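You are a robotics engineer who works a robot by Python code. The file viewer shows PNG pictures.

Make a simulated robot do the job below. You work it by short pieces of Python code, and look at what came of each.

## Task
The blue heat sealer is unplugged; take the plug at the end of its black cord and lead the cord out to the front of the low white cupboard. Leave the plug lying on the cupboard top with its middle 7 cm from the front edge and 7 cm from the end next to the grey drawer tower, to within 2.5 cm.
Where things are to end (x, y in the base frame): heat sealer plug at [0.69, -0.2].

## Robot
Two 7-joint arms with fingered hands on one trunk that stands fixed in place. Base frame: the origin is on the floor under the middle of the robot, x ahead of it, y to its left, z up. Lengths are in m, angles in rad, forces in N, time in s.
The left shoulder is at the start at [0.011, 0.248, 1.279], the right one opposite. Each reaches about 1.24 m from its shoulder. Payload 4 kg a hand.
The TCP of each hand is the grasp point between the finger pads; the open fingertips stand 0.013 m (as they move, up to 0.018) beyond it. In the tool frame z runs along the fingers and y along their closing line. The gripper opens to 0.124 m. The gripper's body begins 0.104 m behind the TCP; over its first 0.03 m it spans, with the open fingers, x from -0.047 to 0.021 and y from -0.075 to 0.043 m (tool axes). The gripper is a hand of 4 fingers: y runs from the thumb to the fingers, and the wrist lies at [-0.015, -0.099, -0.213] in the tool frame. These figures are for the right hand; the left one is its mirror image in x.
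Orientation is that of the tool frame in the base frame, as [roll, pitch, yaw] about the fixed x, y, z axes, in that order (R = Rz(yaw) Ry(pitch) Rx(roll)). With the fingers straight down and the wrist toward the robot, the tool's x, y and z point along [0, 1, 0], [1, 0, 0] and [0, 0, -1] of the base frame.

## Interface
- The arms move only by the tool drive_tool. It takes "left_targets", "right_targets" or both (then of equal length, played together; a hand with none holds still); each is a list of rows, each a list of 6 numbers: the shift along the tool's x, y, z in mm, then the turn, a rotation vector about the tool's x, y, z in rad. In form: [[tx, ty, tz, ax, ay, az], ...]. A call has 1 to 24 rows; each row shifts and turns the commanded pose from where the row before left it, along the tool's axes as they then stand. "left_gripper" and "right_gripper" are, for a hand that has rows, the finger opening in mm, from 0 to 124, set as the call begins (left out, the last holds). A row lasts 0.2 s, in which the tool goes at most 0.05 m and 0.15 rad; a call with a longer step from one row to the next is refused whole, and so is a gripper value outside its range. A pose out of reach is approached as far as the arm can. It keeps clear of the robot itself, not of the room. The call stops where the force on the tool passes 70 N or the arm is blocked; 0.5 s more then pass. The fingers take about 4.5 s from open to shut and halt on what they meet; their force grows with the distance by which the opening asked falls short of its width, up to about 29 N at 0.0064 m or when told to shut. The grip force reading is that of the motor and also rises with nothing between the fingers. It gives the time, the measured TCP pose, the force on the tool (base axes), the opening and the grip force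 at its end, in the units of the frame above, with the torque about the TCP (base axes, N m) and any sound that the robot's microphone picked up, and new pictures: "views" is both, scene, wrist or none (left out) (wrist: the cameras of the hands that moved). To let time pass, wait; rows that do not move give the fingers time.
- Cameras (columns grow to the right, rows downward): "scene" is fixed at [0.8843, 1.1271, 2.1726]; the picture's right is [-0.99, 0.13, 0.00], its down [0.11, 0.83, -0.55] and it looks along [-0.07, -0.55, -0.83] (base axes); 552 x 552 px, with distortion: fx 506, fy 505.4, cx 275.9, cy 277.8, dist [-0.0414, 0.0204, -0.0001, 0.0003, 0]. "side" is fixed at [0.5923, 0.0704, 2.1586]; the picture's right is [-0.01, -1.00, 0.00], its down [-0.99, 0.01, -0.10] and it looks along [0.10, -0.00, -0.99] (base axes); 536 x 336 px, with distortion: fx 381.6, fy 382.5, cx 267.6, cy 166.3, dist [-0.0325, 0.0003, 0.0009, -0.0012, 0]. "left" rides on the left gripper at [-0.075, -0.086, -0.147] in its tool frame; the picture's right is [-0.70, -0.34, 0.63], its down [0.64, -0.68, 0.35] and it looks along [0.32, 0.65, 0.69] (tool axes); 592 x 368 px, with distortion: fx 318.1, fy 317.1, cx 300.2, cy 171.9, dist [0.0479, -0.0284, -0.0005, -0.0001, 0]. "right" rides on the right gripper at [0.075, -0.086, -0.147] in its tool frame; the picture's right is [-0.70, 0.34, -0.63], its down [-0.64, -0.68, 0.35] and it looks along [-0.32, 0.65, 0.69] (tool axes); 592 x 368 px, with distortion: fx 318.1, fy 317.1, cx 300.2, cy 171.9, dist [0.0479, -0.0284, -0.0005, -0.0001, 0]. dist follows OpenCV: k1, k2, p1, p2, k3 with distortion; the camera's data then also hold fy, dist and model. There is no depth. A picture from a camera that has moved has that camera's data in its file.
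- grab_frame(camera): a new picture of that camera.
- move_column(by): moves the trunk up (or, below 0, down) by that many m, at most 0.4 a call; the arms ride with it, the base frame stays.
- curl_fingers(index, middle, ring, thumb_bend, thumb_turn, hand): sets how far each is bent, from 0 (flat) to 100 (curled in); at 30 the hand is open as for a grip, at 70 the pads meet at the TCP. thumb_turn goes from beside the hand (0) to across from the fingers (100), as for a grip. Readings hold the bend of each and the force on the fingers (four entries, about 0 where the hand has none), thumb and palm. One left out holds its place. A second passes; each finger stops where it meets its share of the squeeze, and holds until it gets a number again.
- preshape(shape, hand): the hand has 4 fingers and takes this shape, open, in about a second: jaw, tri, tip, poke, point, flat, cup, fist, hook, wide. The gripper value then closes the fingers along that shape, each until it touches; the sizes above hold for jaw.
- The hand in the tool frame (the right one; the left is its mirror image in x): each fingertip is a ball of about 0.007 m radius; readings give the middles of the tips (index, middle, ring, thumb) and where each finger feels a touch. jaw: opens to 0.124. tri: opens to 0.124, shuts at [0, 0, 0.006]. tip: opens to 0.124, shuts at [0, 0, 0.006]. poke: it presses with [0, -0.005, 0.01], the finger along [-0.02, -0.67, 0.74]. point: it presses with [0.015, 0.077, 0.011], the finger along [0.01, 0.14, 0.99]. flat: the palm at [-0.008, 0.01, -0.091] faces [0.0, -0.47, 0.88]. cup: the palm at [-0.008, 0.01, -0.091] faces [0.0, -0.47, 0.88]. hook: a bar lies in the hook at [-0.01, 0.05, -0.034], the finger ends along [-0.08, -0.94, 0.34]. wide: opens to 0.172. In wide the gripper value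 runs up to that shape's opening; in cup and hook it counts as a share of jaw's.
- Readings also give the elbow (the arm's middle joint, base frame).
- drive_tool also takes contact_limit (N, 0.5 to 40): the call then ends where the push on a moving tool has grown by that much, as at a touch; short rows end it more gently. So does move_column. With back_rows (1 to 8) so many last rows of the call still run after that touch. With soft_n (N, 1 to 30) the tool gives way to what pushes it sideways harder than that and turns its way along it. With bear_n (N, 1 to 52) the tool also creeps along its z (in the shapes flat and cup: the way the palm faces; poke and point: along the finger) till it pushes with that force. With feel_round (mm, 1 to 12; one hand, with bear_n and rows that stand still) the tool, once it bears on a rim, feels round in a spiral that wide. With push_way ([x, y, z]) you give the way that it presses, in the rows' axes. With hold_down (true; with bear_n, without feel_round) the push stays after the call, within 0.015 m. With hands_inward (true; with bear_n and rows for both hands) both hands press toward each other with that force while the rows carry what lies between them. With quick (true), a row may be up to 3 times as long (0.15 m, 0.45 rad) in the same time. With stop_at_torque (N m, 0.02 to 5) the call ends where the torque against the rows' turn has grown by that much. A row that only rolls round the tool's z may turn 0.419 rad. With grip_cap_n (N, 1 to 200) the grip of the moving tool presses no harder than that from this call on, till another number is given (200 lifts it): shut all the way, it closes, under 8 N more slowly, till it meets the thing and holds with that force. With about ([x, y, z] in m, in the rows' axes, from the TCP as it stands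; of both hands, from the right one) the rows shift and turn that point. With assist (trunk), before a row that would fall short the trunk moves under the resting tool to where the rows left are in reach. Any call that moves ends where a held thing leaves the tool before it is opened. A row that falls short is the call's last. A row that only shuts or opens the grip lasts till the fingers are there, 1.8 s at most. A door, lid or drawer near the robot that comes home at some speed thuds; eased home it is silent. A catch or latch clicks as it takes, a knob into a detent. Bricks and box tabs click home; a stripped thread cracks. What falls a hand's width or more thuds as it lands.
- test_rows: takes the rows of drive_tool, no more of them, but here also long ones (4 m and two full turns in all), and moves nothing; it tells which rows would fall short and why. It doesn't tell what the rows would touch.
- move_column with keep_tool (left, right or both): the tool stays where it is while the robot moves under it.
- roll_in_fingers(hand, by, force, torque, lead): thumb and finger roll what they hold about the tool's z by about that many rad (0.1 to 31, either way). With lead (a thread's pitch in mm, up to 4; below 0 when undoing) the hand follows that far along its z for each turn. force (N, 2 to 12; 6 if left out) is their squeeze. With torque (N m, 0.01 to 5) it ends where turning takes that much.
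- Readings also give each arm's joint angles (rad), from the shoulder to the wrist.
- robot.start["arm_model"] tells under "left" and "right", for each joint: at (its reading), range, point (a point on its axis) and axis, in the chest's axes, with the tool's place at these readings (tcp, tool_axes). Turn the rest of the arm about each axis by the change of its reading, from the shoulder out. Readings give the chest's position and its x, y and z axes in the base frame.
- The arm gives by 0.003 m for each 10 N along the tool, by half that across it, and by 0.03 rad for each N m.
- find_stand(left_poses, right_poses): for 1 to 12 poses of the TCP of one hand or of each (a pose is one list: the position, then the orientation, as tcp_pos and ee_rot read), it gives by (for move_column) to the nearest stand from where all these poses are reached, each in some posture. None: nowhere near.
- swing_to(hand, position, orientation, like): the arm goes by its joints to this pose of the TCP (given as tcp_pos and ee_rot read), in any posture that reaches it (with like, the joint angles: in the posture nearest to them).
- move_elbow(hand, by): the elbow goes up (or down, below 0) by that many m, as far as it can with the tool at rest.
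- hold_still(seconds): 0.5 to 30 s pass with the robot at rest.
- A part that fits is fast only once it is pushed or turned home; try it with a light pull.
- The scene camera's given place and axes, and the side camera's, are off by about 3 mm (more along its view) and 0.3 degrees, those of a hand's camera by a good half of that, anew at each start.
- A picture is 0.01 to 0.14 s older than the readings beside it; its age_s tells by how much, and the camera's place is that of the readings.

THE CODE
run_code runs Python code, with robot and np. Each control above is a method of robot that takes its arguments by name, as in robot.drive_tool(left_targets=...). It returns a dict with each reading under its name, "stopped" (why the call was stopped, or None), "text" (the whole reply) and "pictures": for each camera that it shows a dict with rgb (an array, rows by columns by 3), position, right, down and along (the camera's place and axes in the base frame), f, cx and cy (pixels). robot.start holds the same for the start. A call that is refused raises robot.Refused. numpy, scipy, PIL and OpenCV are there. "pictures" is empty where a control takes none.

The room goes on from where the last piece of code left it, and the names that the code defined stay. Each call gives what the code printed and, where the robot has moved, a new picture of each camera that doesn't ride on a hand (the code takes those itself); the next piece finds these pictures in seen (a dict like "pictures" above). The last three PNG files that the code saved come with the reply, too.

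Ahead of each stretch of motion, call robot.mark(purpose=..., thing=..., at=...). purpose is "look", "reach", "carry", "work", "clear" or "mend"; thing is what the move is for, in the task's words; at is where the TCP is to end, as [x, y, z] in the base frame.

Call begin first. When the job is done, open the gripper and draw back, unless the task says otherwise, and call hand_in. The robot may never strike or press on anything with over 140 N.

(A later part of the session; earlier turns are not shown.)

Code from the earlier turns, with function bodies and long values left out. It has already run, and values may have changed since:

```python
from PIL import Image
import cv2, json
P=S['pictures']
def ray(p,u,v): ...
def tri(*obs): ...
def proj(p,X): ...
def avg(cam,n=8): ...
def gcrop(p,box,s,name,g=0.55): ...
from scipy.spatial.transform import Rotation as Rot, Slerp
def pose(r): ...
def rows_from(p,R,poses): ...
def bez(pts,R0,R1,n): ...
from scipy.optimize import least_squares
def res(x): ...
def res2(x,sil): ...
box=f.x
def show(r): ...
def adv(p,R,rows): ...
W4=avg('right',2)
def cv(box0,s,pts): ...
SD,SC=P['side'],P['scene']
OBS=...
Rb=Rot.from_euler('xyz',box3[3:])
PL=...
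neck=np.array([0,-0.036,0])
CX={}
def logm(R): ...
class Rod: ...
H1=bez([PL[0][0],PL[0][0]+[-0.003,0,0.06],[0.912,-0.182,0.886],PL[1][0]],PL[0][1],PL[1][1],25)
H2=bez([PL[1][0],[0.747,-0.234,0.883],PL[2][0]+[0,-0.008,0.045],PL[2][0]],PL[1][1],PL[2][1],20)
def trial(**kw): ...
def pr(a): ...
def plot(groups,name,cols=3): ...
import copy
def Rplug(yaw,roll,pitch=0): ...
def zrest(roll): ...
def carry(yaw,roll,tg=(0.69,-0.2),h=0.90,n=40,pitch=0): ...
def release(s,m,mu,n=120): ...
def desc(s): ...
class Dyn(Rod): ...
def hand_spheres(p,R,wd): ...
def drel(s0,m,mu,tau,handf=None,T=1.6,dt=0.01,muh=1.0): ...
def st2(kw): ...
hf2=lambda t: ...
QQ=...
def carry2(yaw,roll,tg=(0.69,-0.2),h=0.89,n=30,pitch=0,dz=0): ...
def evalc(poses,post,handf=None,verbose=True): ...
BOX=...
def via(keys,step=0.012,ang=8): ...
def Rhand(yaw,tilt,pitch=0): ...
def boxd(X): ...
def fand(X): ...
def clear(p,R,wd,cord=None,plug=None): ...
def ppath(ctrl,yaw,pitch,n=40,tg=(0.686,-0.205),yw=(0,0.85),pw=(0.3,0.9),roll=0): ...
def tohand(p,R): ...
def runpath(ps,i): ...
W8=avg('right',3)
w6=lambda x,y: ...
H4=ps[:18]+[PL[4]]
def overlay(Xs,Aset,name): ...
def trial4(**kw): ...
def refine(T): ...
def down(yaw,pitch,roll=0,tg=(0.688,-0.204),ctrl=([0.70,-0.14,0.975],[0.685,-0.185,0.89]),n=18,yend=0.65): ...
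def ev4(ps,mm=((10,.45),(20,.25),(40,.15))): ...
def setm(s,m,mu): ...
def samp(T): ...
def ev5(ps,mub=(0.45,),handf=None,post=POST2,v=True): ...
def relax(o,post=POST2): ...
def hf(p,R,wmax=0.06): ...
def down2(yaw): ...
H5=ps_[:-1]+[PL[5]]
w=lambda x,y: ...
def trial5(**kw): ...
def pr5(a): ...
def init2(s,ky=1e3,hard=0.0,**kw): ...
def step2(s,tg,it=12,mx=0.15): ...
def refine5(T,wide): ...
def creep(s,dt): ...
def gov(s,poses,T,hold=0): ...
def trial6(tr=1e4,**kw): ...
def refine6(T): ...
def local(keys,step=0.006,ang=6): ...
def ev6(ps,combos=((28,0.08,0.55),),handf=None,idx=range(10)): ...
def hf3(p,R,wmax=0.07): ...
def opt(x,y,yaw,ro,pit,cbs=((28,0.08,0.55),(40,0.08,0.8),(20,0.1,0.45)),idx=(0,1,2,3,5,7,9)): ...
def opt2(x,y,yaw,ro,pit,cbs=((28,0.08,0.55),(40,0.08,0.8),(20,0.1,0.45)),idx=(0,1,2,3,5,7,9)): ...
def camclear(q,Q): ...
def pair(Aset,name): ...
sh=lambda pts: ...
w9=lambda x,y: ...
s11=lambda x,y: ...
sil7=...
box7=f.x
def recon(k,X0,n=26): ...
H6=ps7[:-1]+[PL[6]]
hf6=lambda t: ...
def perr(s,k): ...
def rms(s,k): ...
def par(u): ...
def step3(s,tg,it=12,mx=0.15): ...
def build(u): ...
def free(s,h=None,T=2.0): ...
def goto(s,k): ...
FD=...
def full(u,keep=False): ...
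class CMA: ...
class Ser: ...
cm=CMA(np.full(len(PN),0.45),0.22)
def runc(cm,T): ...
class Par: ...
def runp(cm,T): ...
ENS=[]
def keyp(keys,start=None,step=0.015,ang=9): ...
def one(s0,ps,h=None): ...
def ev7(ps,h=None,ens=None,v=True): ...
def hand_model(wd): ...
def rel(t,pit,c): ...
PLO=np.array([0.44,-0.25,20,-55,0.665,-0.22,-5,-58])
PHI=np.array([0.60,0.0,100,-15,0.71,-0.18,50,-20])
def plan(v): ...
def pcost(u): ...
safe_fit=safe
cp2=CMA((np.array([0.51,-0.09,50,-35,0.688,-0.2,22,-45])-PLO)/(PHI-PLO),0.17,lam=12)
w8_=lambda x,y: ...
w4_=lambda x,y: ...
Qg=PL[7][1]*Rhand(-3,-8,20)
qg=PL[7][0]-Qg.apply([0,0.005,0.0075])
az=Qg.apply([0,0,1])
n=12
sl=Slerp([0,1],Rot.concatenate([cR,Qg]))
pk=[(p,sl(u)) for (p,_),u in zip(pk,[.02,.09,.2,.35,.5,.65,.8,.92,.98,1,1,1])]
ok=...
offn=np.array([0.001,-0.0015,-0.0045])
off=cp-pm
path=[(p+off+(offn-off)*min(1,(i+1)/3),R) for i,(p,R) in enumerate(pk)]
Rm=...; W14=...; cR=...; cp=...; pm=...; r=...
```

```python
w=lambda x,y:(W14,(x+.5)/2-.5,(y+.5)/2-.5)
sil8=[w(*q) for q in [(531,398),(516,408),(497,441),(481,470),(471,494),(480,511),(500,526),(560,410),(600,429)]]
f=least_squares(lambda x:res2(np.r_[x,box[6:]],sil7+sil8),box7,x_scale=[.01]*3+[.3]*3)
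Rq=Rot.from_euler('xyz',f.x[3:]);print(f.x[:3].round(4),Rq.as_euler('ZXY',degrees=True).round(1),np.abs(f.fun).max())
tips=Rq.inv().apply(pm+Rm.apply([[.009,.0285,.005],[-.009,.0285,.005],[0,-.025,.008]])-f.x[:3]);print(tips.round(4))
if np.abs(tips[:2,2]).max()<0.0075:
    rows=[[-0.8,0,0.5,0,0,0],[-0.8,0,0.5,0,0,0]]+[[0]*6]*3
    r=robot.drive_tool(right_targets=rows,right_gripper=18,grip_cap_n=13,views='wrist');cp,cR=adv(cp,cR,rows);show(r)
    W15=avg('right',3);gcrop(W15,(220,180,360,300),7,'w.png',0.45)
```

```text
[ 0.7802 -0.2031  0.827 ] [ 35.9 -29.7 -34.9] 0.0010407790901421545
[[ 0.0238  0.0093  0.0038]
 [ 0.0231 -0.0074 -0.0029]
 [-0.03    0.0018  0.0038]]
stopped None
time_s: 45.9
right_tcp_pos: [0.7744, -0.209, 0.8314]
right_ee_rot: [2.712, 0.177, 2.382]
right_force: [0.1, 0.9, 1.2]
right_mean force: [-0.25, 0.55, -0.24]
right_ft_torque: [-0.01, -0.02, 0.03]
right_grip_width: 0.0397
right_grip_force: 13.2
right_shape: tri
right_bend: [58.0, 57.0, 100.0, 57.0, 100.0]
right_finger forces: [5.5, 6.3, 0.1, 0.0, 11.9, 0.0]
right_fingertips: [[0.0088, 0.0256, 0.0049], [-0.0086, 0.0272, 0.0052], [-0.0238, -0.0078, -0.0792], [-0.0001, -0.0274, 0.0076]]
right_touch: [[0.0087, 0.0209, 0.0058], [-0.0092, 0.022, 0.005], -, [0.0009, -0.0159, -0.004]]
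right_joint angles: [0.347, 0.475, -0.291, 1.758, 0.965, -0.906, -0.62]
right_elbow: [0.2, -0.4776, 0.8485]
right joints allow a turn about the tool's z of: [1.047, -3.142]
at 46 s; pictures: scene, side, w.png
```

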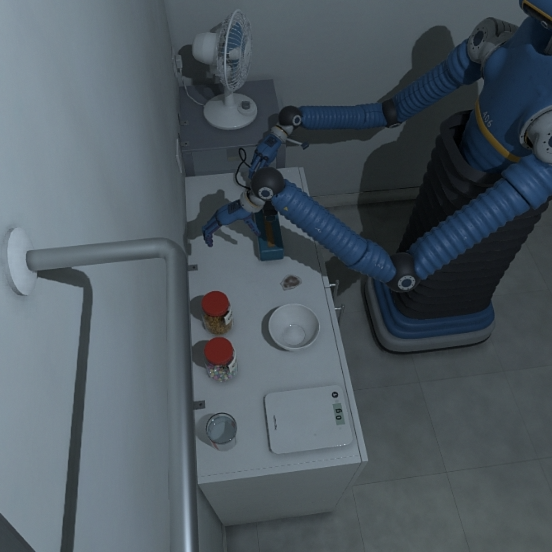

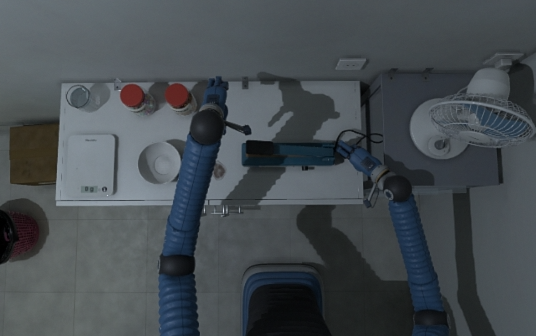

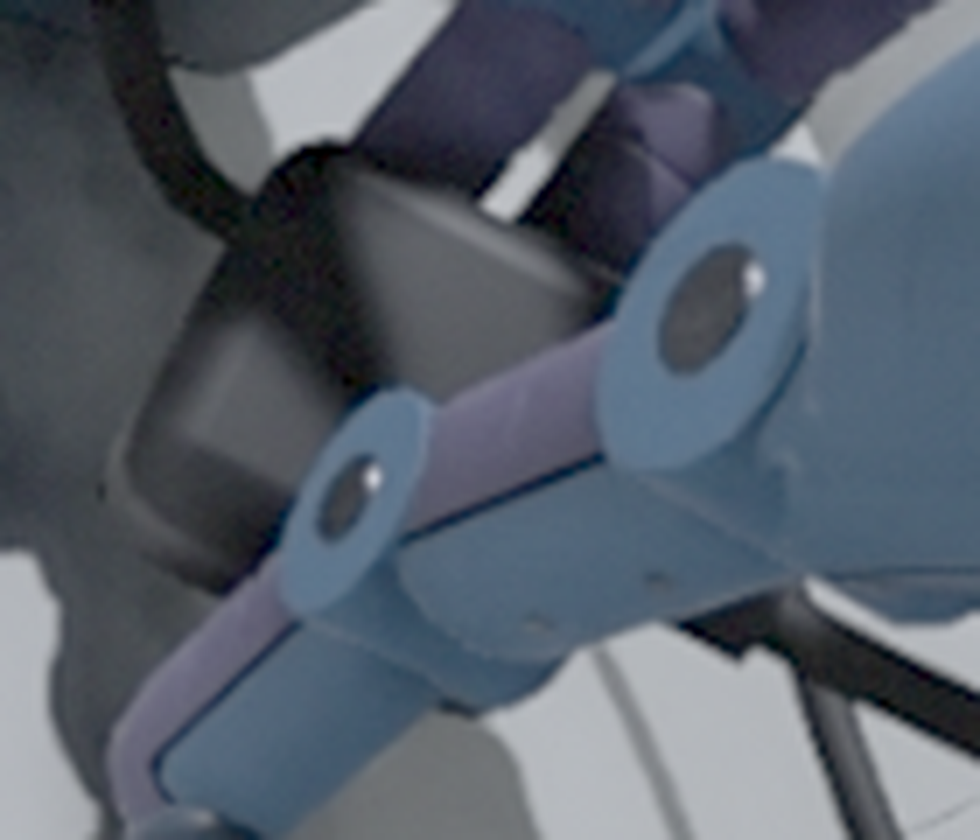

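```python
pm,Rm=pose(r);off=cp-pm
w7=lambda x,y:(W15,220+(x+.5)/7-.5,180+(y+.5)/7-.5)
SIL9=[(325,141),(282,162),(215,270),(160,370),(105,480),(130,535),(200,585),(400,178),(490,213),(570,255)]
def fit_hand(Wc,pts,neckpx,x0):
    ww=lambda x,y:(Wc,220+(x+.5)/7-.5,180+(y+.5)/7-.5);sil=[ww(*q) for q in pts];o,d=ray(*ww(*neckpx))
    def rr(x):
        nk=x[:3]+Rot.from_euler('xyz',x[3:]).apply(neck)-o
        return res2(np.r_[x,box[6:]],sil)+list(0.12*(x[:3]-x0[:3]))+list(0.002*(x[3:]-x0[3:6]))+list(0.3*(nk-d*(nk@d)))
    return least_squares(rr,x0,x_scale=[.01]*3+[.3]*3).x
xb=fit_hand(W15,SIL9,(778,625),f.x);Rq=Rot.from_euler('xyz',xb[3:]);e0=Rq.as_euler('ZXY',degrees=True)
inh2=Rm.inv().apply(xb[:3]-pm);Rrel=Rm.inv()*Rq;PL[8]=(xb[:3],Rq);print(xb[:3].round(4),e0.round(1),inh2,off)
def curve(pts,a0,a1,n):
    out=[]
    for i,(p,_) in enumerate(bez(pts,Rb,Rb,n)):
        u=(i+1)/n;v=0.4*u+0.6*(3*u*u-2*u**3);out.append((p,Rplug(*(np.array(a0)+(np.array(a1)-np.array(a0))*v))))
    return out
PP=np.array([0.50,-0.07,0.85]);AP=(47,-42,0)
H9=curve([xb[:3],[0.765,-0.215,0.85],[0.66,-0.215,0.85],PP],(e0[0],e0[2],e0[1]),AP,18)
pf,Rf=keyp([(0.693,-0.196,0.003,23,-46,-2)])[-1]
H10=curve([PP,[0.64,-0.16,0.85],pf],AP,(23,-46,-2),14)
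for p,R in (H9+H10)[::2]+H10[-1:]: q,Q=tohand(p,R);print(p.round(3),clear(q,Q,0.04),int(1000*boxd(p+R.apply(QQ))[:,:2].min()-2),'wrist',(q+Q.apply([-.015,-.099,-.213])).round(2))
print(robot.test_rows(right_targets=rows_from(pm,cR,[tohand(*a) for a in (H9+H10)[1::2]]))['text'])
for s in ENS: goto(s,8)
o=ev7(H9+H10)
```

```text
[ 0.7808 -0.2044  0.8281] [ 33.  -31.9 -35.7] [-0.0008532   0.00558042  0.00635671] [ 0.00189692 -0.00181408 -0.00488117]
[ 0.776 -0.207  0.833] {'top': 11, 'sealer': 14, 'tower': 45, 'fan': 152, 'wall': 249} 8 wrist [ 0.64 -0.34  0.99]
[ 0.751 -0.208  0.841] {'top': 19, 'sealer': 19, 'tower': 46, 'fan': 159, 'wall': 274} 15 wrist [ 0.62 -0.35  0.99]
[ 0.715 -0.202  0.846] {'top': 23, 'sealer': 22, 'tower': 48, 'fan': 179, 'wall': 309} 19 wrist [ 0.59 -0.35  0.99]
[ 0.674 -0.188  0.848] {'top': 24, 'sealer': 40, 'tower': 59, 'fan': 207, 'wall': 349} 21 wrist [ 0.56 -0.35  0.99]
[ 0.631 -0.166  0.849] {'top': 25, 'sealer': 76, 'tower': 82, 'fan': 240, 'wall': 390} 22 wrist [ 0.53 -0.35  0.98]
[ 0.59  -0.141  0.85 ] {'top': 37, 'sealer': 116, 'tower': 109, 'fan': 272, 'wall': 425} 22 wrist [ 0.5  -0.33  0.97]
[ 0.554 -0.115  0.85 ] {'top': 63, 'sealer': 147, 'tower': 137, 'fan': 302, 'wall': 455} 40 wrist [ 0.48 -0.32  0.96]
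[ 0.525 -0.092  0.85 ] {'top': 78, 'sealer': 172, 'tower': 162, 'fan': 327, 'wall': 479} 64 wrist [ 0.46 -0.3   0.95]
[ 0.506 -0.075  0.85 ] {'top': 92, 'sealer': 189, 'tower': 174, 'fan': 344, 'wall': 495} 82 wrist [ 0.45 -0.29  0.95]
[ 0.506 -0.074  0.85 ] {'top': 91, 'sealer': 188, 'tower': 174, 'fan': 346, 'wall': 495} 81 wrist [ 0.45 -0.29  0.94]
[ 0.529 -0.088  0.85 ] {'top': 75, 'sealer': 169, 'tower': 160, 'fan': 332, 'wall': 476} 61 wrist [ 0.46 -0.3   0.94]
[ 0.561 -0.109  0.849] {'top': 59, 'sealer': 140, 'tower': 133, 'fan': 312, 'wall': 450} 35 wrist [ 0.48 -0.32  0.94]
[ 0.597 -0.133  0.847] {'top': 30, 'sealer': 106, 'tower': 101, 'fan': 289, 'wall': 418} 19 wrist [ 0.5  -0.33  0.94]
[ 0.634 -0.157  0.843] {'top': 15, 'sealer': 70, 'tower': 70, 'fan': 267, 'wall': 384} 16 wrist [ 0.52 -0.35  0.93]
[ 0.665 -0.178  0.838] {'top': 9, 'sealer': 44, 'tower': 41, 'fan': 243, 'wall': 354} 10 wrist [ 0.53 -0.36  0.92]
[ 0.687 -0.192  0.832] {'top': 3, 'sealer': 36, 'tower': 20, 'fan': 228, 'wall': 334} 5 wrist [ 0.55 -0.37  0.92]
[ 0.693 -0.196  0.83 ] {'top': 1, 'sealer': 34, 'tower': 15, 'fan': 224, 'wall': 329} 3 wrist [ 0.55 -0.37  0.91]
every row is in reach
right fingertips at the last pose, as now bent (base frame): [[0.7, -0.182, 0.845], [0.712, -0.195, 0.841], [0.666, -0.268, 0.874], [0.671, -0.206, 0.807]]
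  W [ 7. -1. 19.  0. -4. -0.] max 588 21 err [4, 9, 7, 10, 14, 3, 6, 3] ['(0.690,-0.204,0.815) y11 p0 r-106', '(0.696,-0.192,0.815) y7 p-5 r-86', '(0.686,-0.194,0.815) y9 p0 r-105']
at 46 s; pictures: scene, side
```

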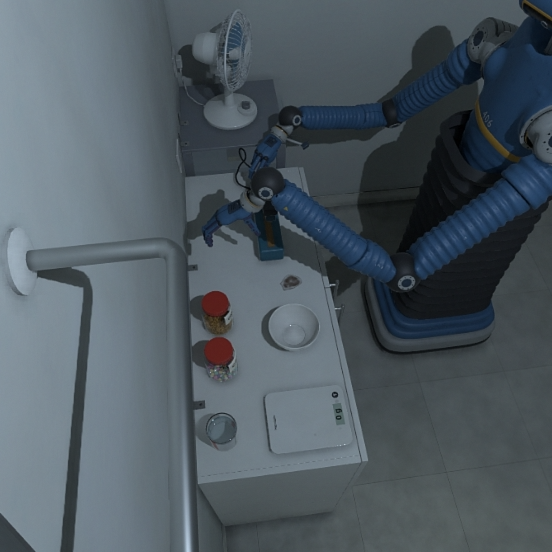

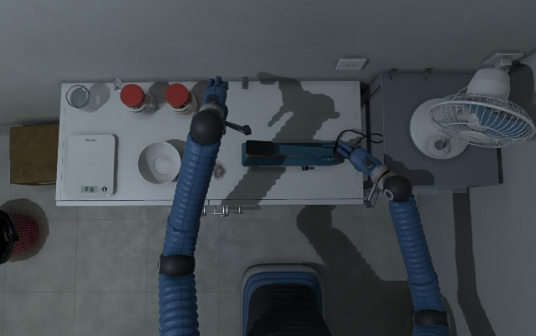

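```python
hp9=[tohand(*a) for a in H9]
robot.mark(purpose='work',thing='heat sealer cord',at=hp9[-1][0].round(3).tolist())
path=[(q+off,Q) for q,Q in hp9]
r=robot.drive_tool(right_targets=rows_from(cp,cR,path)+[[0]*6]*6,views='wrist');cp,cR=path[-1];show(r);r9=r
W16=avg('right',2);gcrop(W16,(0,0,592,368),2,'w.png',0.6)
A16={c:avg(c,4) for c in ['side','scene']}
pm,Rm=pose(r);PL[9]=(pm+Rm.apply(inh2),Rm*Rrel)
E9=[copy.deepcopy(s) for s in ENS]
for s in E9: s.go(H9[:-1]+[PL[9]])
print([(s.F/s.EI*4e-3).round(2).tolist() for s in E9])
def overlay2(Xs,Aset,name,bs=((290,125),(230,135)),n=100,z=7):
    ims=[]
    for c,b in zip(('side','scene'),bs):
        im=(255*(np.clip(Aset[c]['rgb']/200.,0,1))**.55).astype(np.uint8)[b[1]:b[1]+n,b[0]:b[0]+n];im=cv2.resize(im,None,fx=z,fy=z,interpolation=cv2.INTER_CUBIC)
        for X,col in zip(Xs,[(255,0,0),(0,0,255),(0,200,0),(255,200,0)]): cv2.polylines(im,[((proj(P[c],X)+.5-b)*z).astype(np.int32)],False,col,1)
        ims.append(im)
    Image.fromarray(np.hstack(ims)).save(name)
overlay2([s.X() for s in E9[:3]],A16,'p.png')
```

```text
stopped None
time_s: 50.8
right_tcp_pos: [0.4946, -0.077, 0.8512]
right_ee_rot: [2.461, -0.337, 2.683]
right_force: [0.7, -0.3, -0.6]
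right_mean force: [0.92, -0.26, -0.63]
right_ft_torque: [0.03, -0.05, 0.03]
right_grip_width: 0.0401
right_grip_force: 13.0
right_shape: tri
right_bend: [58.0, 57.0, 100.0, 56.0, 100.0]
right_finger forces: [5.2, 6.2, 0.0, 0.0, 12.2, 0.0]
right_fingertips: [[0.0088, 0.0256, 0.0049], [-0.0086, 0.0272, 0.0052], [-0.0238, -0.0059, -0.0801], [-0.0002, -0.0269, 0.0081]]
right_touch: [[0.0081, 0.0214, 0.0059], [-0.0081, 0.0215, 0.0053], -, [0.001, -0.0158, -0.0032]]
right_joint angles: [-0.049, 0.469, -0.229, 2.142, 1.426, -0.932, -0.557]
right_elbow: [0.0206, -0.4757, 0.8086]
right joints allow a turn about the tool's z of: [1.571, -2.967]
[[1.82, -0.68, -0.15], [1.8, -0.62, -0.23], [1.5, -0.52, -0.14], [1.9, -0.7, -0.18], [1.84, -0.64, -0.18], [1.71, -0.61, -0.14], [2.3, -0.75, -0.15], [2.05, -0.73, -0.22]]
at 51 s; pictures: scene, side, w.png, p.png
```

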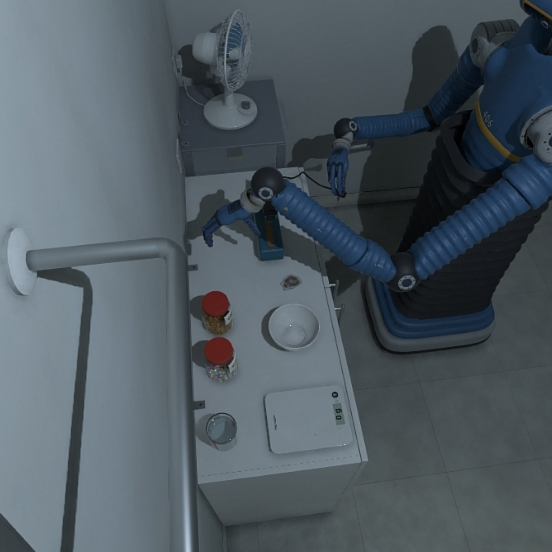

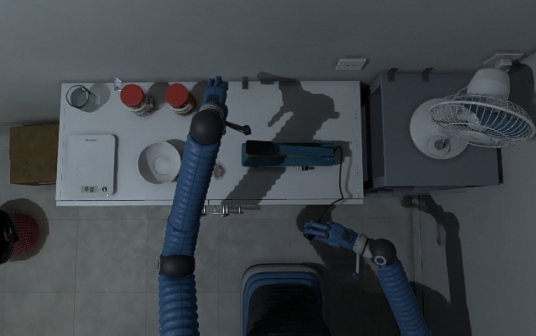

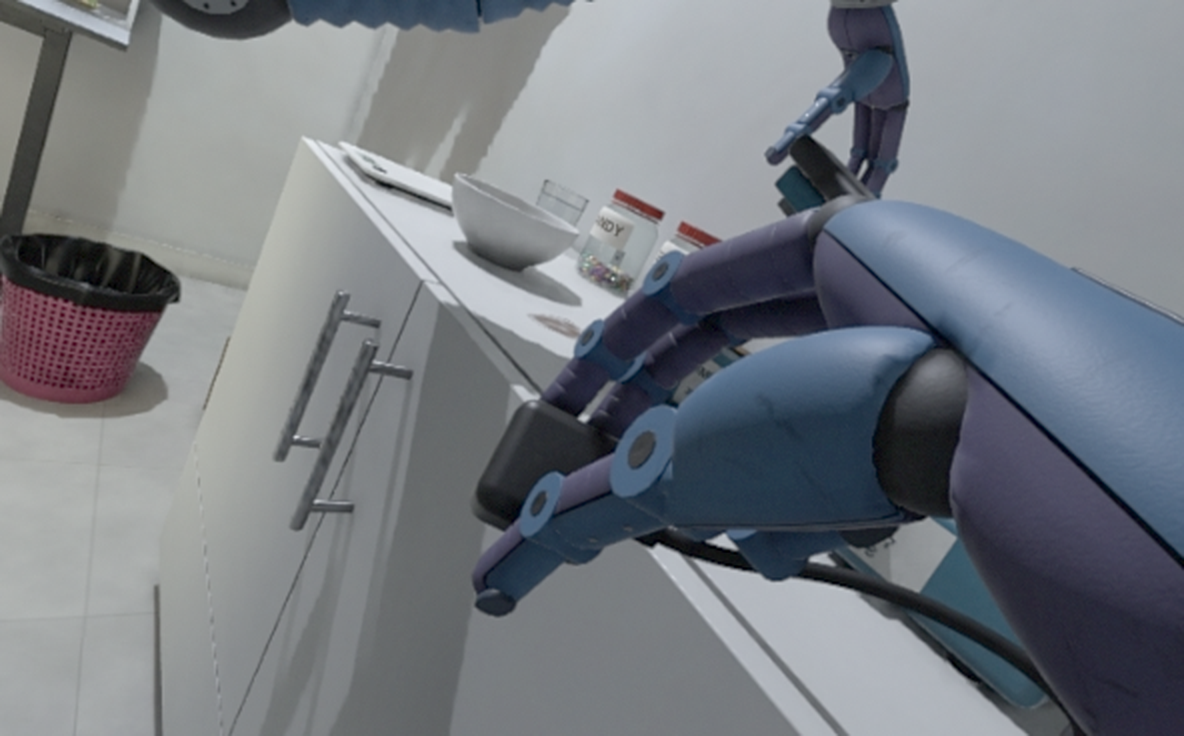

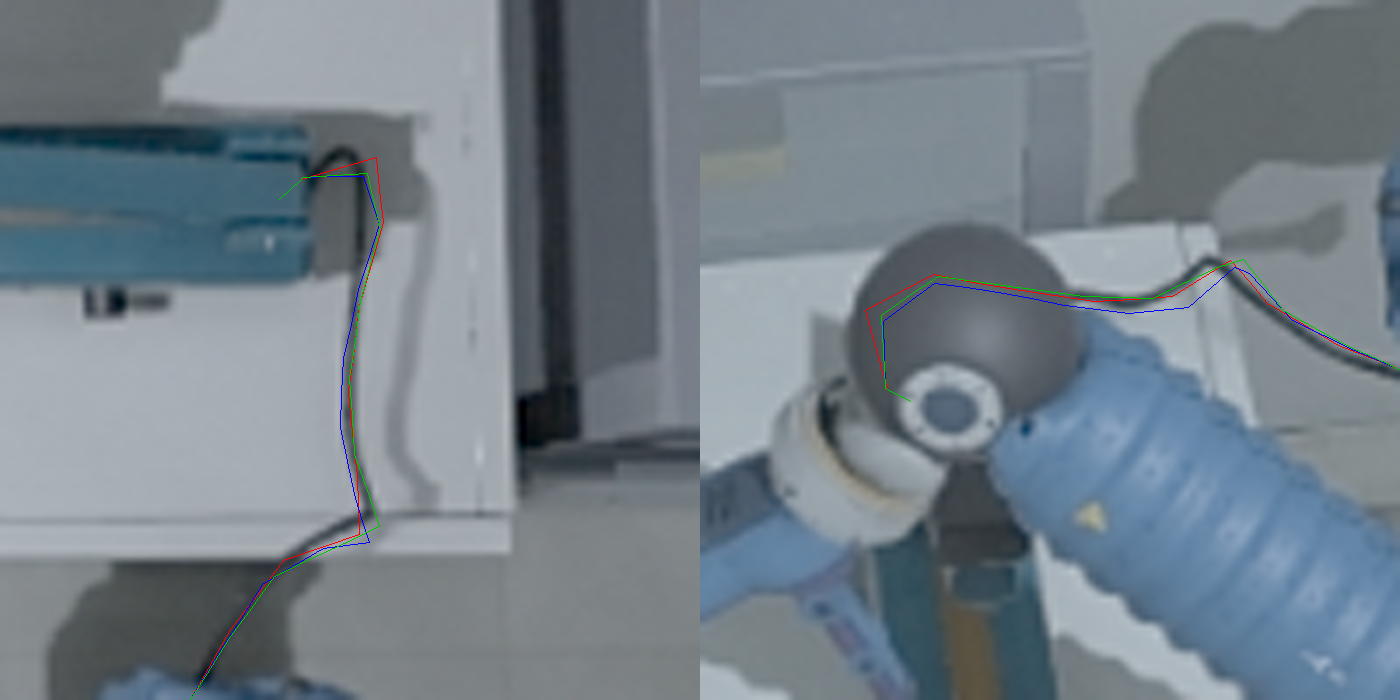

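```python
overlay2([],A16,'p.png',z=8)
OBS[9]=[(SD,cv((290,125),7,[(322,165),(343,150),(360,170),(361,250),(357,330),(350,400),(355,460),(368,495),(374,513),(345,526),(300,556),(260,598),(228,640),(205,678)])),
(SC,cv((230,135),7,[(x-700,y) for x,y in [(1075,297),(1130,302),(1165,294),(1190,272),(1210,260),(1240,282),(1280,318),(1330,352),(1390,372)]])),
(W16,cv((0,0),2,[(680,543),(730,558),(830,575),(900,598),(970,630),(1030,670)]))]
FD[9]=([.9,-.25,-.68,.03,-.05,.03],[.17]*3+[.03]*3)
H9f=H9[:-1]+[PL[9]]
def full(u,keep=False):
    s=build(u);o=[];Wr={};pe=[];Xs={}
    for k,Hh in SEQ:
        if Hh: s.go(Hh);Wr[k]=np.r_[s.F-[0,0,s.m*9.81],s.M];o.append(rms(s,k))
        else:
            if k==3: s.go([(np.array([0.689,-0.198,0.830]),PL[2][1])])
            s=free(s,hf2 if k==3 else hf6);pe.append(perr(s,k));o.append(rms(s,k));Xs[k]=s.X()
            goto(s,3 if k==3 else 8)
        Xs.setdefault(k,s.X())
    a=np.concatenate([Wr[k]/FD[k][1] for k in FD]);b=np.concatenate([np.array(FD[k][0])/FD[k][1] for k in FD]);sc_=a@b/(a@a);chi=((a*sc_-b)**2).sum()
    o=np.array(o);pe=np.array(pe);rob=lambda x:2*(np.sqrt(1+x**2/4)-1)*4;sg=np.full(len(o),2.5);sg[[2,6]]=5
    c=rob(o/sg).sum()+rob(pe[:,0]/10).sum()+rob(pe[:,1]/12).sum()+0.8*chi+30*(np.abs(u-np.clip(u,0,1))**2).sum()
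    return (c,o.round(1),pe.round(0),round(chi,1),s.EI*sc_)+((s,Xs) if keep else ())
SEQ=[(1,H1[::2]),(2,H2[1::2]),(3,None),(4,H4[::2]),(5,H5),(6,H6[::2]),(7,None),(9,H9f)]
safe=safe_fit
cm2=CMA(cm.m,0.12);runp(cm2,42);cm2.rep(2)
```

```text
108 sig 0.1
63.0 [4.7, 7.3, 9.8, 4.7, 6.6, 5.0, 10.7, 5.8] [[9.0, 21.0], [6.0, 21.0]] 31.2 0.0029 {'N': 9.57, 'fix': 0.0163, 'EI': 0.000832, 'g': 1.69, 'mf': 0.16, 'muc': 0.569, 'rest': 1.09, 'ky': 8.78, 'hard': 0.347, 'm': 11.3, 'mup': 0.124, 'mub': 0.221, 'tau': 0.0484, 'ty': -0.338, 'ext': 0.00545, 'k0': 2.07, 'kN': 2.92, 'kyt': 8.54}
69.1 [6.6, 5.4, 9.6, 4.8, 7.3, 5.3, 5.2, 6.6] [[15.0, 22.0], [18.0, 10.0]] 36.4 0.0031 {'N': 10.2, 'fix': 0.02, 'EI': 0.000977, 'g': 1.92, 'mf': 0.0, 'muc': 0.815, 'rest': 1.04, 'ky': 6.54, 'hard': 0.409, 'm': 10.5, 'mup': 0.119, 'mub': 0.263, 'tau': 0.0591, 'ty': -0.338, 'ext': 0.00613, 'k0': 2.1, 'kN': 1.82, 'kyt': 10.0}
at 51 s; pictures: p.png
```

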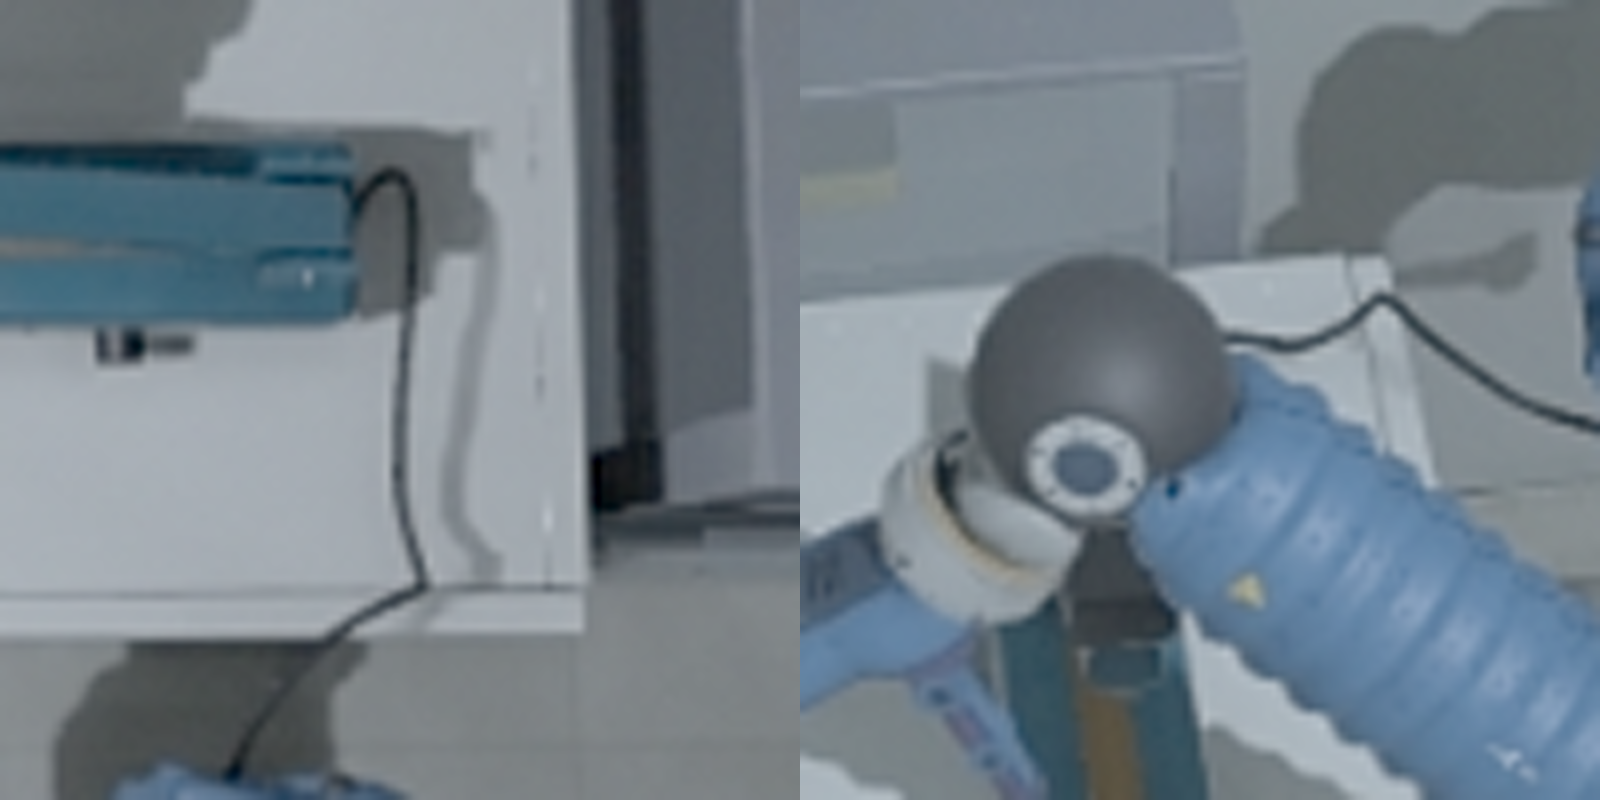

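```python
runp(cm2,48)
```

```text
at 51 s; pictures: none, as the robot has not moved
```

```python
runp(cm2,48)
```

```text
at 51 s; pictures: none, as the robot has not moved
```

```python
runp(cm2,48)
```

```text
at 51 s; pictures: none, as the robot has not moved
```

```python
cm2.rep(5)
def ensemble(cm,k=8,d=0.3):
    pick=[]
    for c,u,r_ in sorted(cm.log,key=lambda a:a[0]):
        if all(np.linalg.norm(u-v)>d for v in pick): pick.append(u);print(round(c,1),end=' ')
        if len(pick)==k: break
    return [full(u,True)[5] for u in pick]
E9b=ensemble(cm2)
def back(xf,yf,yw,ro,pit):
    p,R=keyp([(xf,yf,0,yw,ro,pit)])[-1];dz=max(0,2-clear(*tohand(p,R),0.039)['top'])/1000
    ps=curve([PL[9][0],[0.64,-0.16,0.85],p+[0,0,dz]],AP,(yw,ro,pit),14)
    q,Q=tohand(*ps[-1]);lift=max(0,2-clear(q,Q,0.06)['top'])/1000;up=0.5*np.array([0,0,1.])+0.5*Q.apply([0,0,-1.]);up/=np.linalg.norm(up)
    return ps,lambda t: hand_spheres(q+[0,0,lift*min(1,t/0.85)]+up*0.05*max(0,t-0.9),Q,min(0.06,0.038+0.027*t)) if t<1.6 else None
G_=[]
for a in [(0.693,-0.196,23,-46,-7),(0.693,-0.196,10,-42,-7),(0.698,-0.198,35,-42,-7)]:
    ps,h=back(*a);print(a,clear(*tohand(*ps[-1]),0.04));o=ev7(ps,h,E9b);G_.append([q['X'] for q in o[:4]])
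plot(G_,'p.png')
```

```text
486 sig 0.037
48.3 [3.9, 3.0, 9.9, 4.0, 7.2, 4.7, 7.0, 4.5] [[4.0, 18.0], [11.0, 13.0]] 26.7 0.0036 {'N': 11.3, 'fix': 0.0188, 'EI': 0.001, 'g': 1.5, 'mf': 0.555, 'muc': 0.471, 'rest': 0.964, 'ky': 8.73, 'hard': 0.199, 'm': 10.1, 'mup': 0.148, 'mub': 0.233, 'tau': 0.0285, 'ty': -0.336, 'ext': 0.00632, 'k0': 1.49, 'kN': 1.85, 'kyt': 10.0}
49.7 [4.0, 2.2, 8.2, 4.6, 7.2, 4.8, 6.0, 3.9] [[10.0, 17.0], [16.0, 10.0]] 28.8 0.0038 {'N': 11.2, 'fix': 0.0177, 'EI': 0.00111, 'g': 1.29, 'mf': 0.724, 'muc': 0.453, 'rest': 0.955, 'ky': 8.24, 'hard': 0.187, 'm': 8.64, 'mup': 0.136, 'mub': 0.232, 'tau': 0.0325, 'ty': -0.336, 'ext': 0.00639, 'k0': 1.57, 'kN': 1.65, 'kyt': 9.74}
50.6 [4.5, 2.9, 8.3, 4.3, 8.6, 4.9, 4.5, 3.5] [[5.0, 18.0], [7.0, 11.0]] 30.4 0.0033 {'N': 11.4, 'fix': 0.0187, 'EI': 0.000934, 'g': 1.56, 'mf': 1.41, 'muc': 0.388, 'rest': 0.981, 'ky': 8.1, 'hard': 0.268, 'm': 10.0, 'mup': 0.142, 'mub': 0.221, 'tau': 0.0271, 'ty': -0.336, 'ext': 0.00658, 'k0': 1.67, 'kN': 2.22, 'kyt': 10.0}
50.8 [4.4, 2.8, 7.2, 5.0, 7.9, 4.7, 7.7, 3.4] [[4.0, 17.0], [9.0, 13.0]] 30.3 0.0032 {'N': 11.3, 'fix': 0.0204, 'EI': 0.00117, 'g': 1.39, 'mf': 1.5, 'muc': 0.372, 'rest': 1.03, 'ky': 8.88, 'hard': 0.244, 'm': 11.1, 'mup': 0.146, 'mub': 0.218, 'tau': 0.0301, 'ty': -0.337, 'ext': 0.00657, 'k0': 1.66, 'kN': 2.0, 'kyt': 10.0}
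50.9 [4.5, 2.6, 8.4, 4.3, 8.4, 4.7, 3.7, 3.0] [[10.0, 18.0], [8.0, 13.0]] 31.1 0.0034 {'N': 11.2, 'fix': 0.0143, 'EI': 0.000893, 'g': 1.46, 'mf': 1.36, 'muc': 0.419, 'rest': 0.993, 'ky': 7.81, 'hard': 0.226, 'm': 8.78, 'mup': 0.112, 'mub': 0.222, 'tau': 0.0277, 'ty': -0.336, 'ext': 0.00648, 'k0': 1.81, 'kN': 1.91, 'kyt': 10.0}
48.3 53.9 55.7 56.4 56.8 59.0 60.8 61.7 (0.693, -0.196, 23, -46, -7) {'top': 2, 'sealer': 33, 'tower': 24, 'fan': 226, 'wall': 330}
  W [ 1. 35. 29.  0. -4. -1.] max 286 16 err [28, 13, 29, 5, 19, 14, 31, 7] ['(0.671,-0.179,0.815) y-0 p0 r-140', '(0.677,-0.202,0.816) y10 p1 r-126', '(0.665,-0.184,0.816) y3 p6 r-144']
(0.693, -0.196, 10, -42, -7) {'top': 2, 'sealer': 31, 'tower': 47, 'fan': 234, 'wall': 330}
  W [72. 81. 34.  1. -6.  8.] max 289 17 err [26, 10, 26, 8, 20, 14, 32, 5] ['(0.671,-0.181,0.815) y1 p0 r-137', '(0.680,-0.203,0.816) y10 p1 r-119', '(0.669,-0.184,0.817) y2 p5 r-140']
(0.698, -0.198, 35, -42, -7) {'top': 2, 'sealer': 31, 'tower': 2, 'fan': 186, 'wall': 319}
  W [-50.  -0.  35.  -1.  -4.  -8.] max 283 16 err [30, 12, 31, 6, 23, 14, 30, 6] ['(0.666,-0.182,0.815) y3 p0 r-140', '(0.677,-0.201,0.816) y12 p1 r-124', '(0.664,-0.183,0.816) y4 p5 r-144']
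at 51 s; pictures: p.png
```

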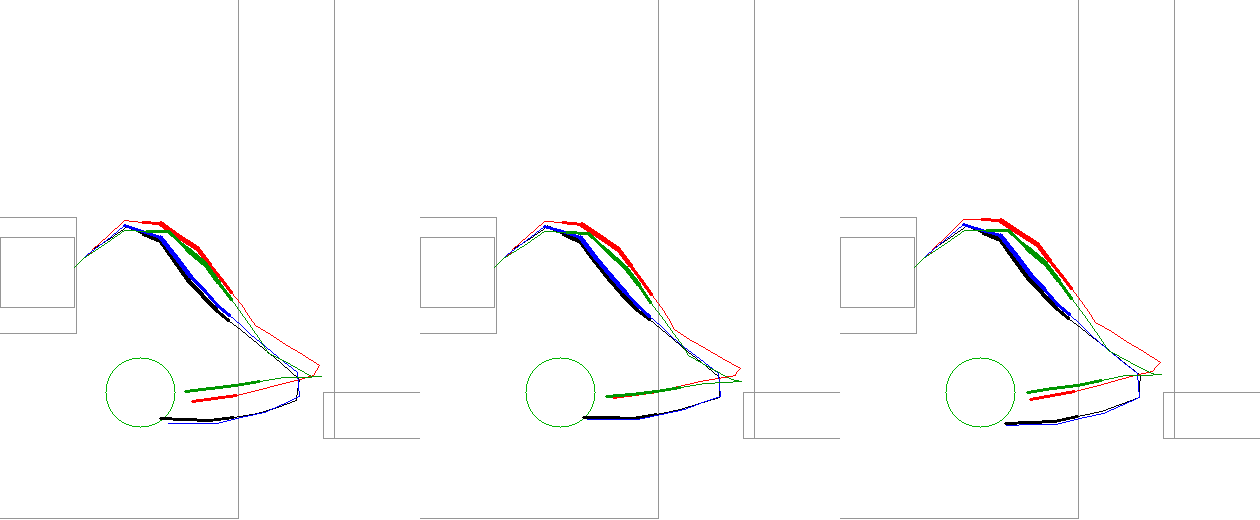

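```python
pm,Rm=pose(r);off=cp-pm;print(off)
p,R=keyp([(0.698,-0.2,0.007,20,-44,-7)])[-1]
H10=curve([PL[9][0],[0.64,-0.16,0.852],p],AP,(20,-44,-7),14);hp10=[tohand(*a) for a in H10];print(clear(*hp10[-1],0.04))
robot.mark(purpose='carry',thing='heat sealer plug',at=hp10[-1][0].round(3).tolist())
offn=np.array([0.0015,-0.0018,-0.0047])
path=[(q+off+(offn-off)*(i+1)/14,Q) for i,(q,Q) in enumerate(hp10)]
r=robot.drive_tool(right_targets=rows_from(cp,cR,path)+[[0]*6]*10,views='wrist');cp,cR=path[-1];show(r);r10=r
W17=avg('right',2);gcrop(W17,(0,0,592,368),2,'w.png',0.6)
A17={c:avg(c,4) for c in ['side','scene']}
pm,Rm=pose(r);PL[10]=(pm+Rm.apply(inh2),Rm*Rrel);H10f=H10[:-1]+[PL[10]]
E10=[copy.deepcopy(s) for s in E9b]
for s in E10: s.go(H10f)
print([((s.F-[0,0,s.m*9.81])/s.EI*3.5e-3).round(2).tolist() for s in E10])
overlay2([s.X() for s in E10[:4]],A17,'p.png',((320,130),(240,140)),70,11);overlay2([],A17,'q.png',((320,130),(240,140)),70,11)
```

```text
[ 0.00328531 -0.00212086 -0.00440944]
{'top': 6, 'sealer': 32, 'tower': 28, 'fan': 220, 'wall': 324}
stopped None
time_s: 55.7
right_tcp_pos: [0.692, -0.2033, 0.8353]
right_ee_rot: [2.463, -0.209, 2.216]
right_force: [-0.3, 0.7, -0.3]
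right_mean force: [-0.09, 0.09, -0.45]
right_ft_torque: [-0.01, -0.02, 0.01]
right_grip_width: 0.0374
right_grip_force: 13.1
right_shape: tri
right_bend: [57.0, 57.0, 100.0, 57.0, 100.0]
right_finger forces: [4.7, 5.9, 0.0, 0.0, 11.3, 0.1]
right_fingertips: [[0.0088, 0.0256, 0.0049], [-0.0083, 0.0267, 0.0063], [-0.0238, -0.0059, -0.0801], [0.0004, -0.0268, 0.0066]]
right_touch: [[0.0077, 0.0213, 0.006], [-0.0091, 0.0222, 0.0066], -, [0.0009, -0.0163, -0.0039]]
right_joint angles: [0.089, 0.405, -0.099, 1.906, 1.136, -0.744, -0.459]
right_elbow: [0.086, -0.4489, 0.8051]
right joints allow a turn about the tool's z of: [0.698, -3.142]
[[0.0, 0.24, -0.22], [0.09, 0.28, -0.27], [-0.03, 0.11, -0.27], [0.0, 0.01, -0.23], [0.09, 0.15, -0.23], [0.03, 0.18, -0.3], [0.02, 0.26, -0.26], [0.21, 0.6, -0.35]]
at 56 s; pictures: scene, side, w.png, p.png, q.png
```

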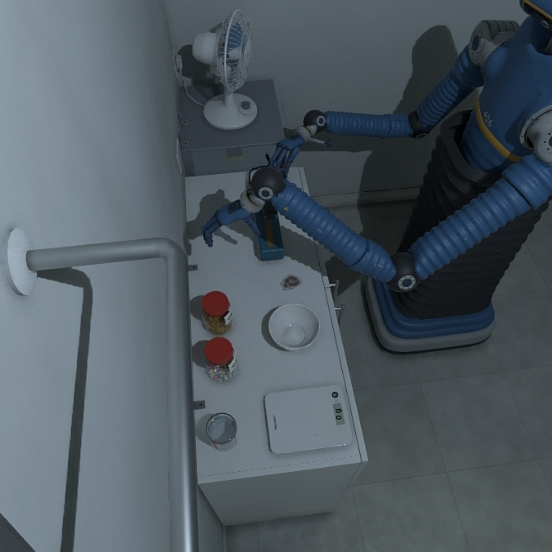

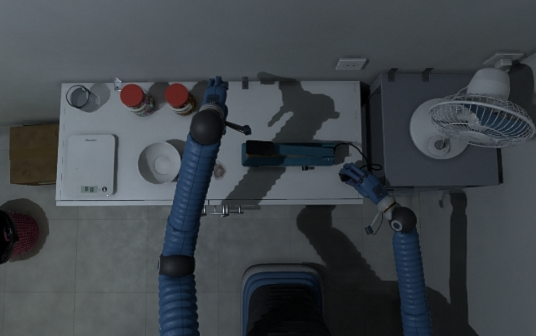

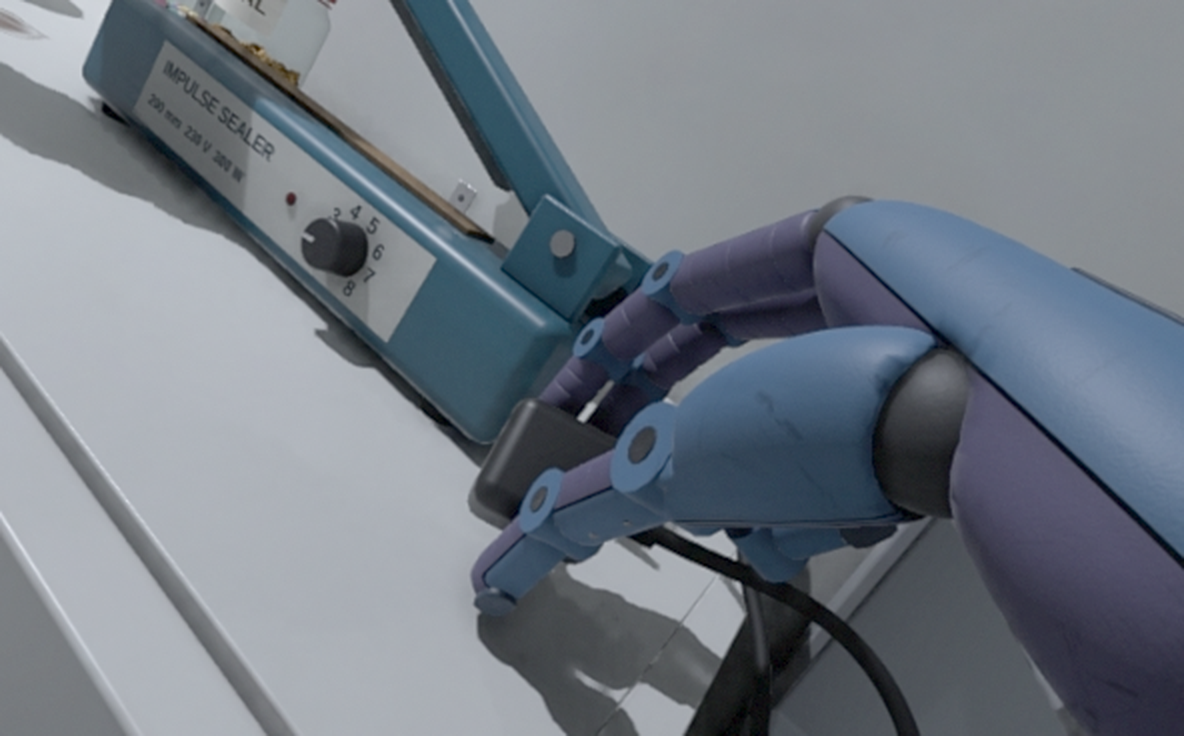

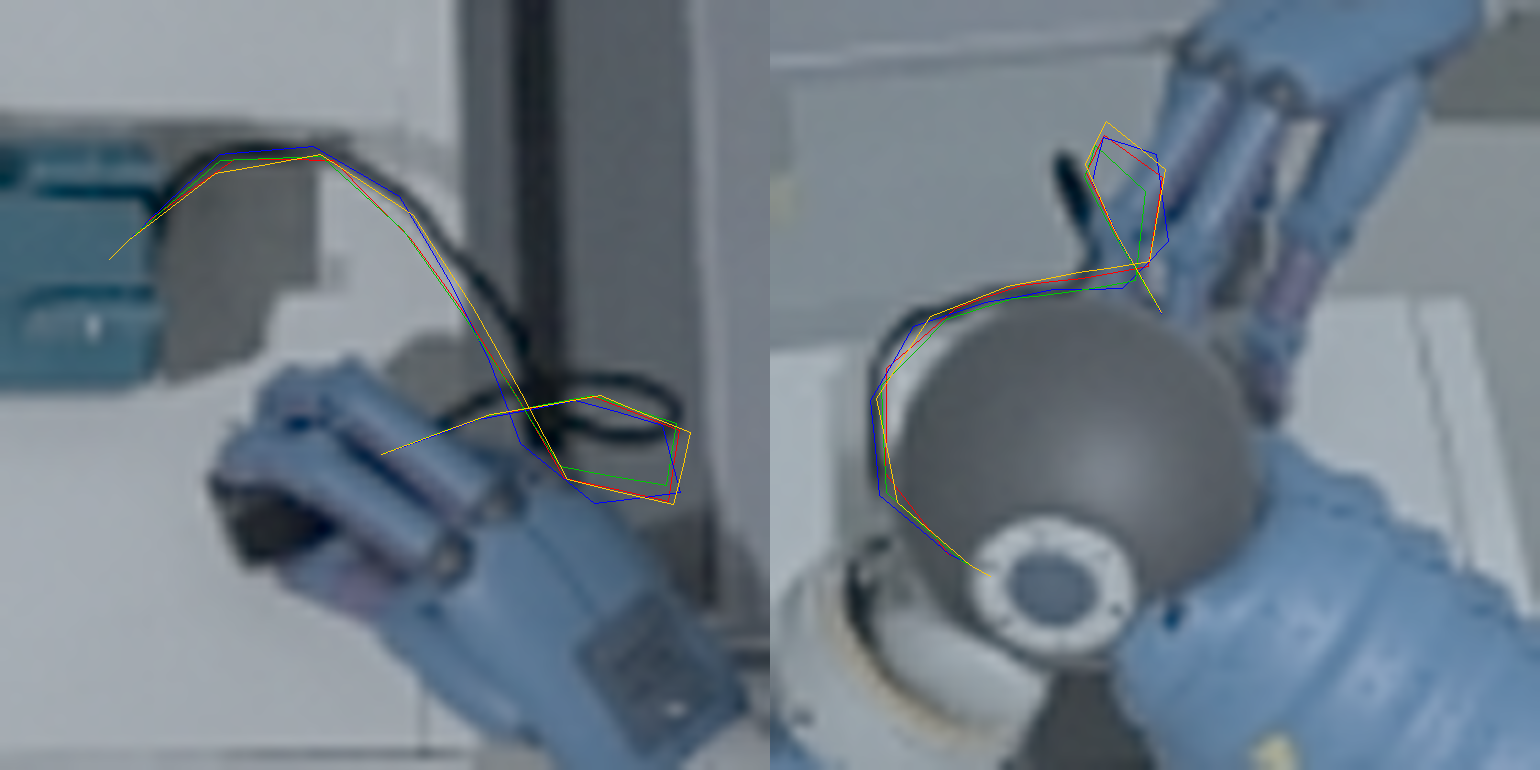

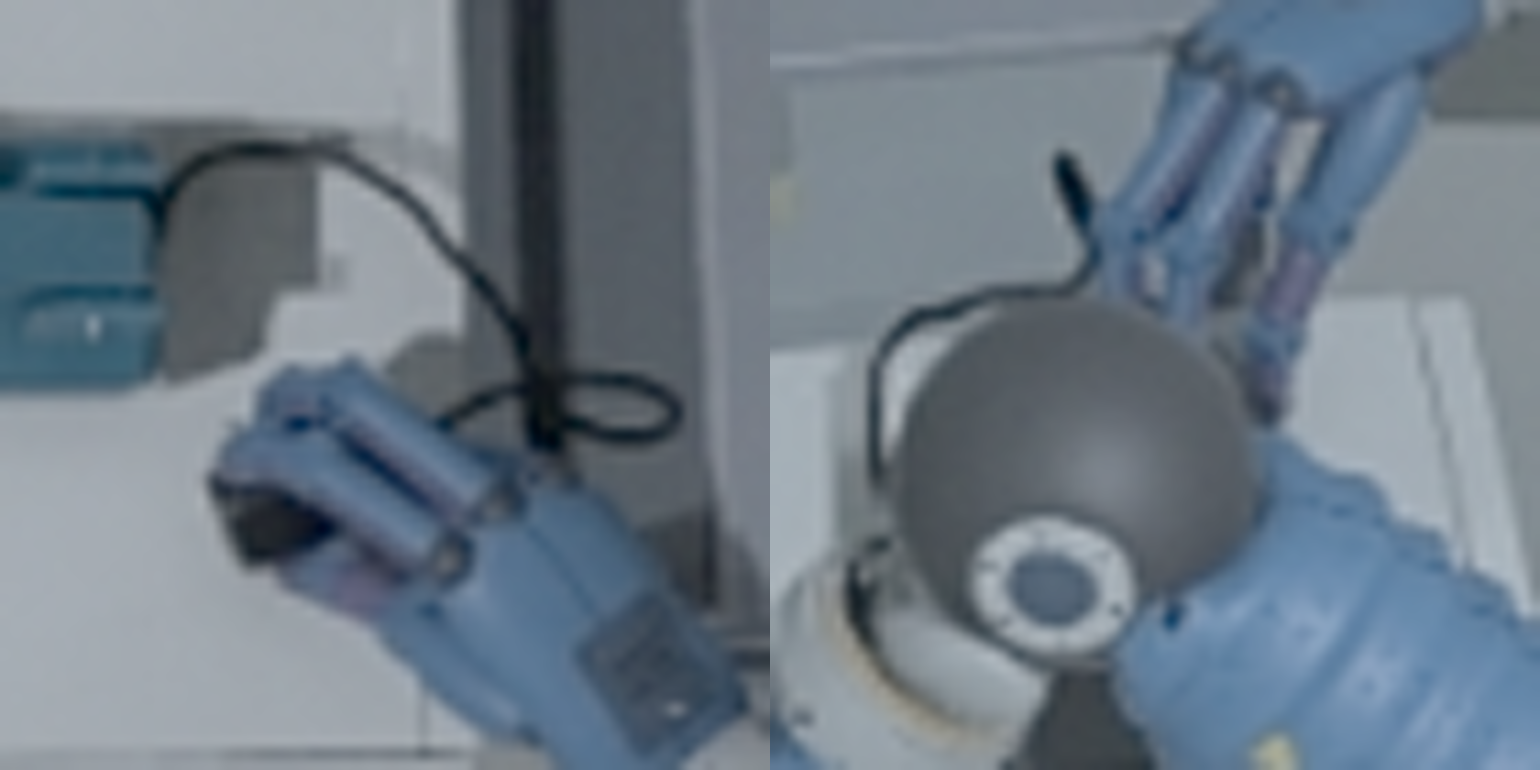

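```python
OBS[10]=[(SD,cv((320,130),11,[(172,192),(205,160),(260,149),(330,154),(385,183),(425,222),(460,262),(495,300),(522,345),(570,422),(620,436),(660,432),(677,410),(650,386),(600,378),(500,392),(452,420)])),
(SC,cv((240,140),11,sh([(880,470),(875,420),(882,360),(910,322),(955,308),(1000,293),(1060,290),(1088,262),(1082,205),(1063,157)]))),
(W17,cv((0,0),2,[(680,546),(740,572),(800,602),(850,640),(885,685),(907,730),(752,600),(760,670),(757,730)]))]
FD[10]=([-.1,.15,-.5,-.01,-.02,.01],[.13]*3+[.03]*3)
SEQ.append((10,H10f))
cm3=CMA(cm2.m,0.13);runp(cm3,44)
```

```text
at 56 s; pictures: none, as the robot has not moved
```

```python
runp(cm3,47)
```

```text
at 56 s; pictures: none, as the robot has not moved
```

```python
runp(cm3,47)
```

```text
at 56 s; pictures: none, as the robot has not moved
```

```python
runp(cm3,47)
```

```text
at 56 s; pictures: none, as the robot has not moved
```

```python
cm3.sig=max(cm3.sig,0.07);runp(cm3,47)
```

```text
at 56 s; pictures: none, as the robot has not moved
```

```python
runp(cm3,47)
```

```text
at 56 s; pictures: none, as the robot has not moved
```

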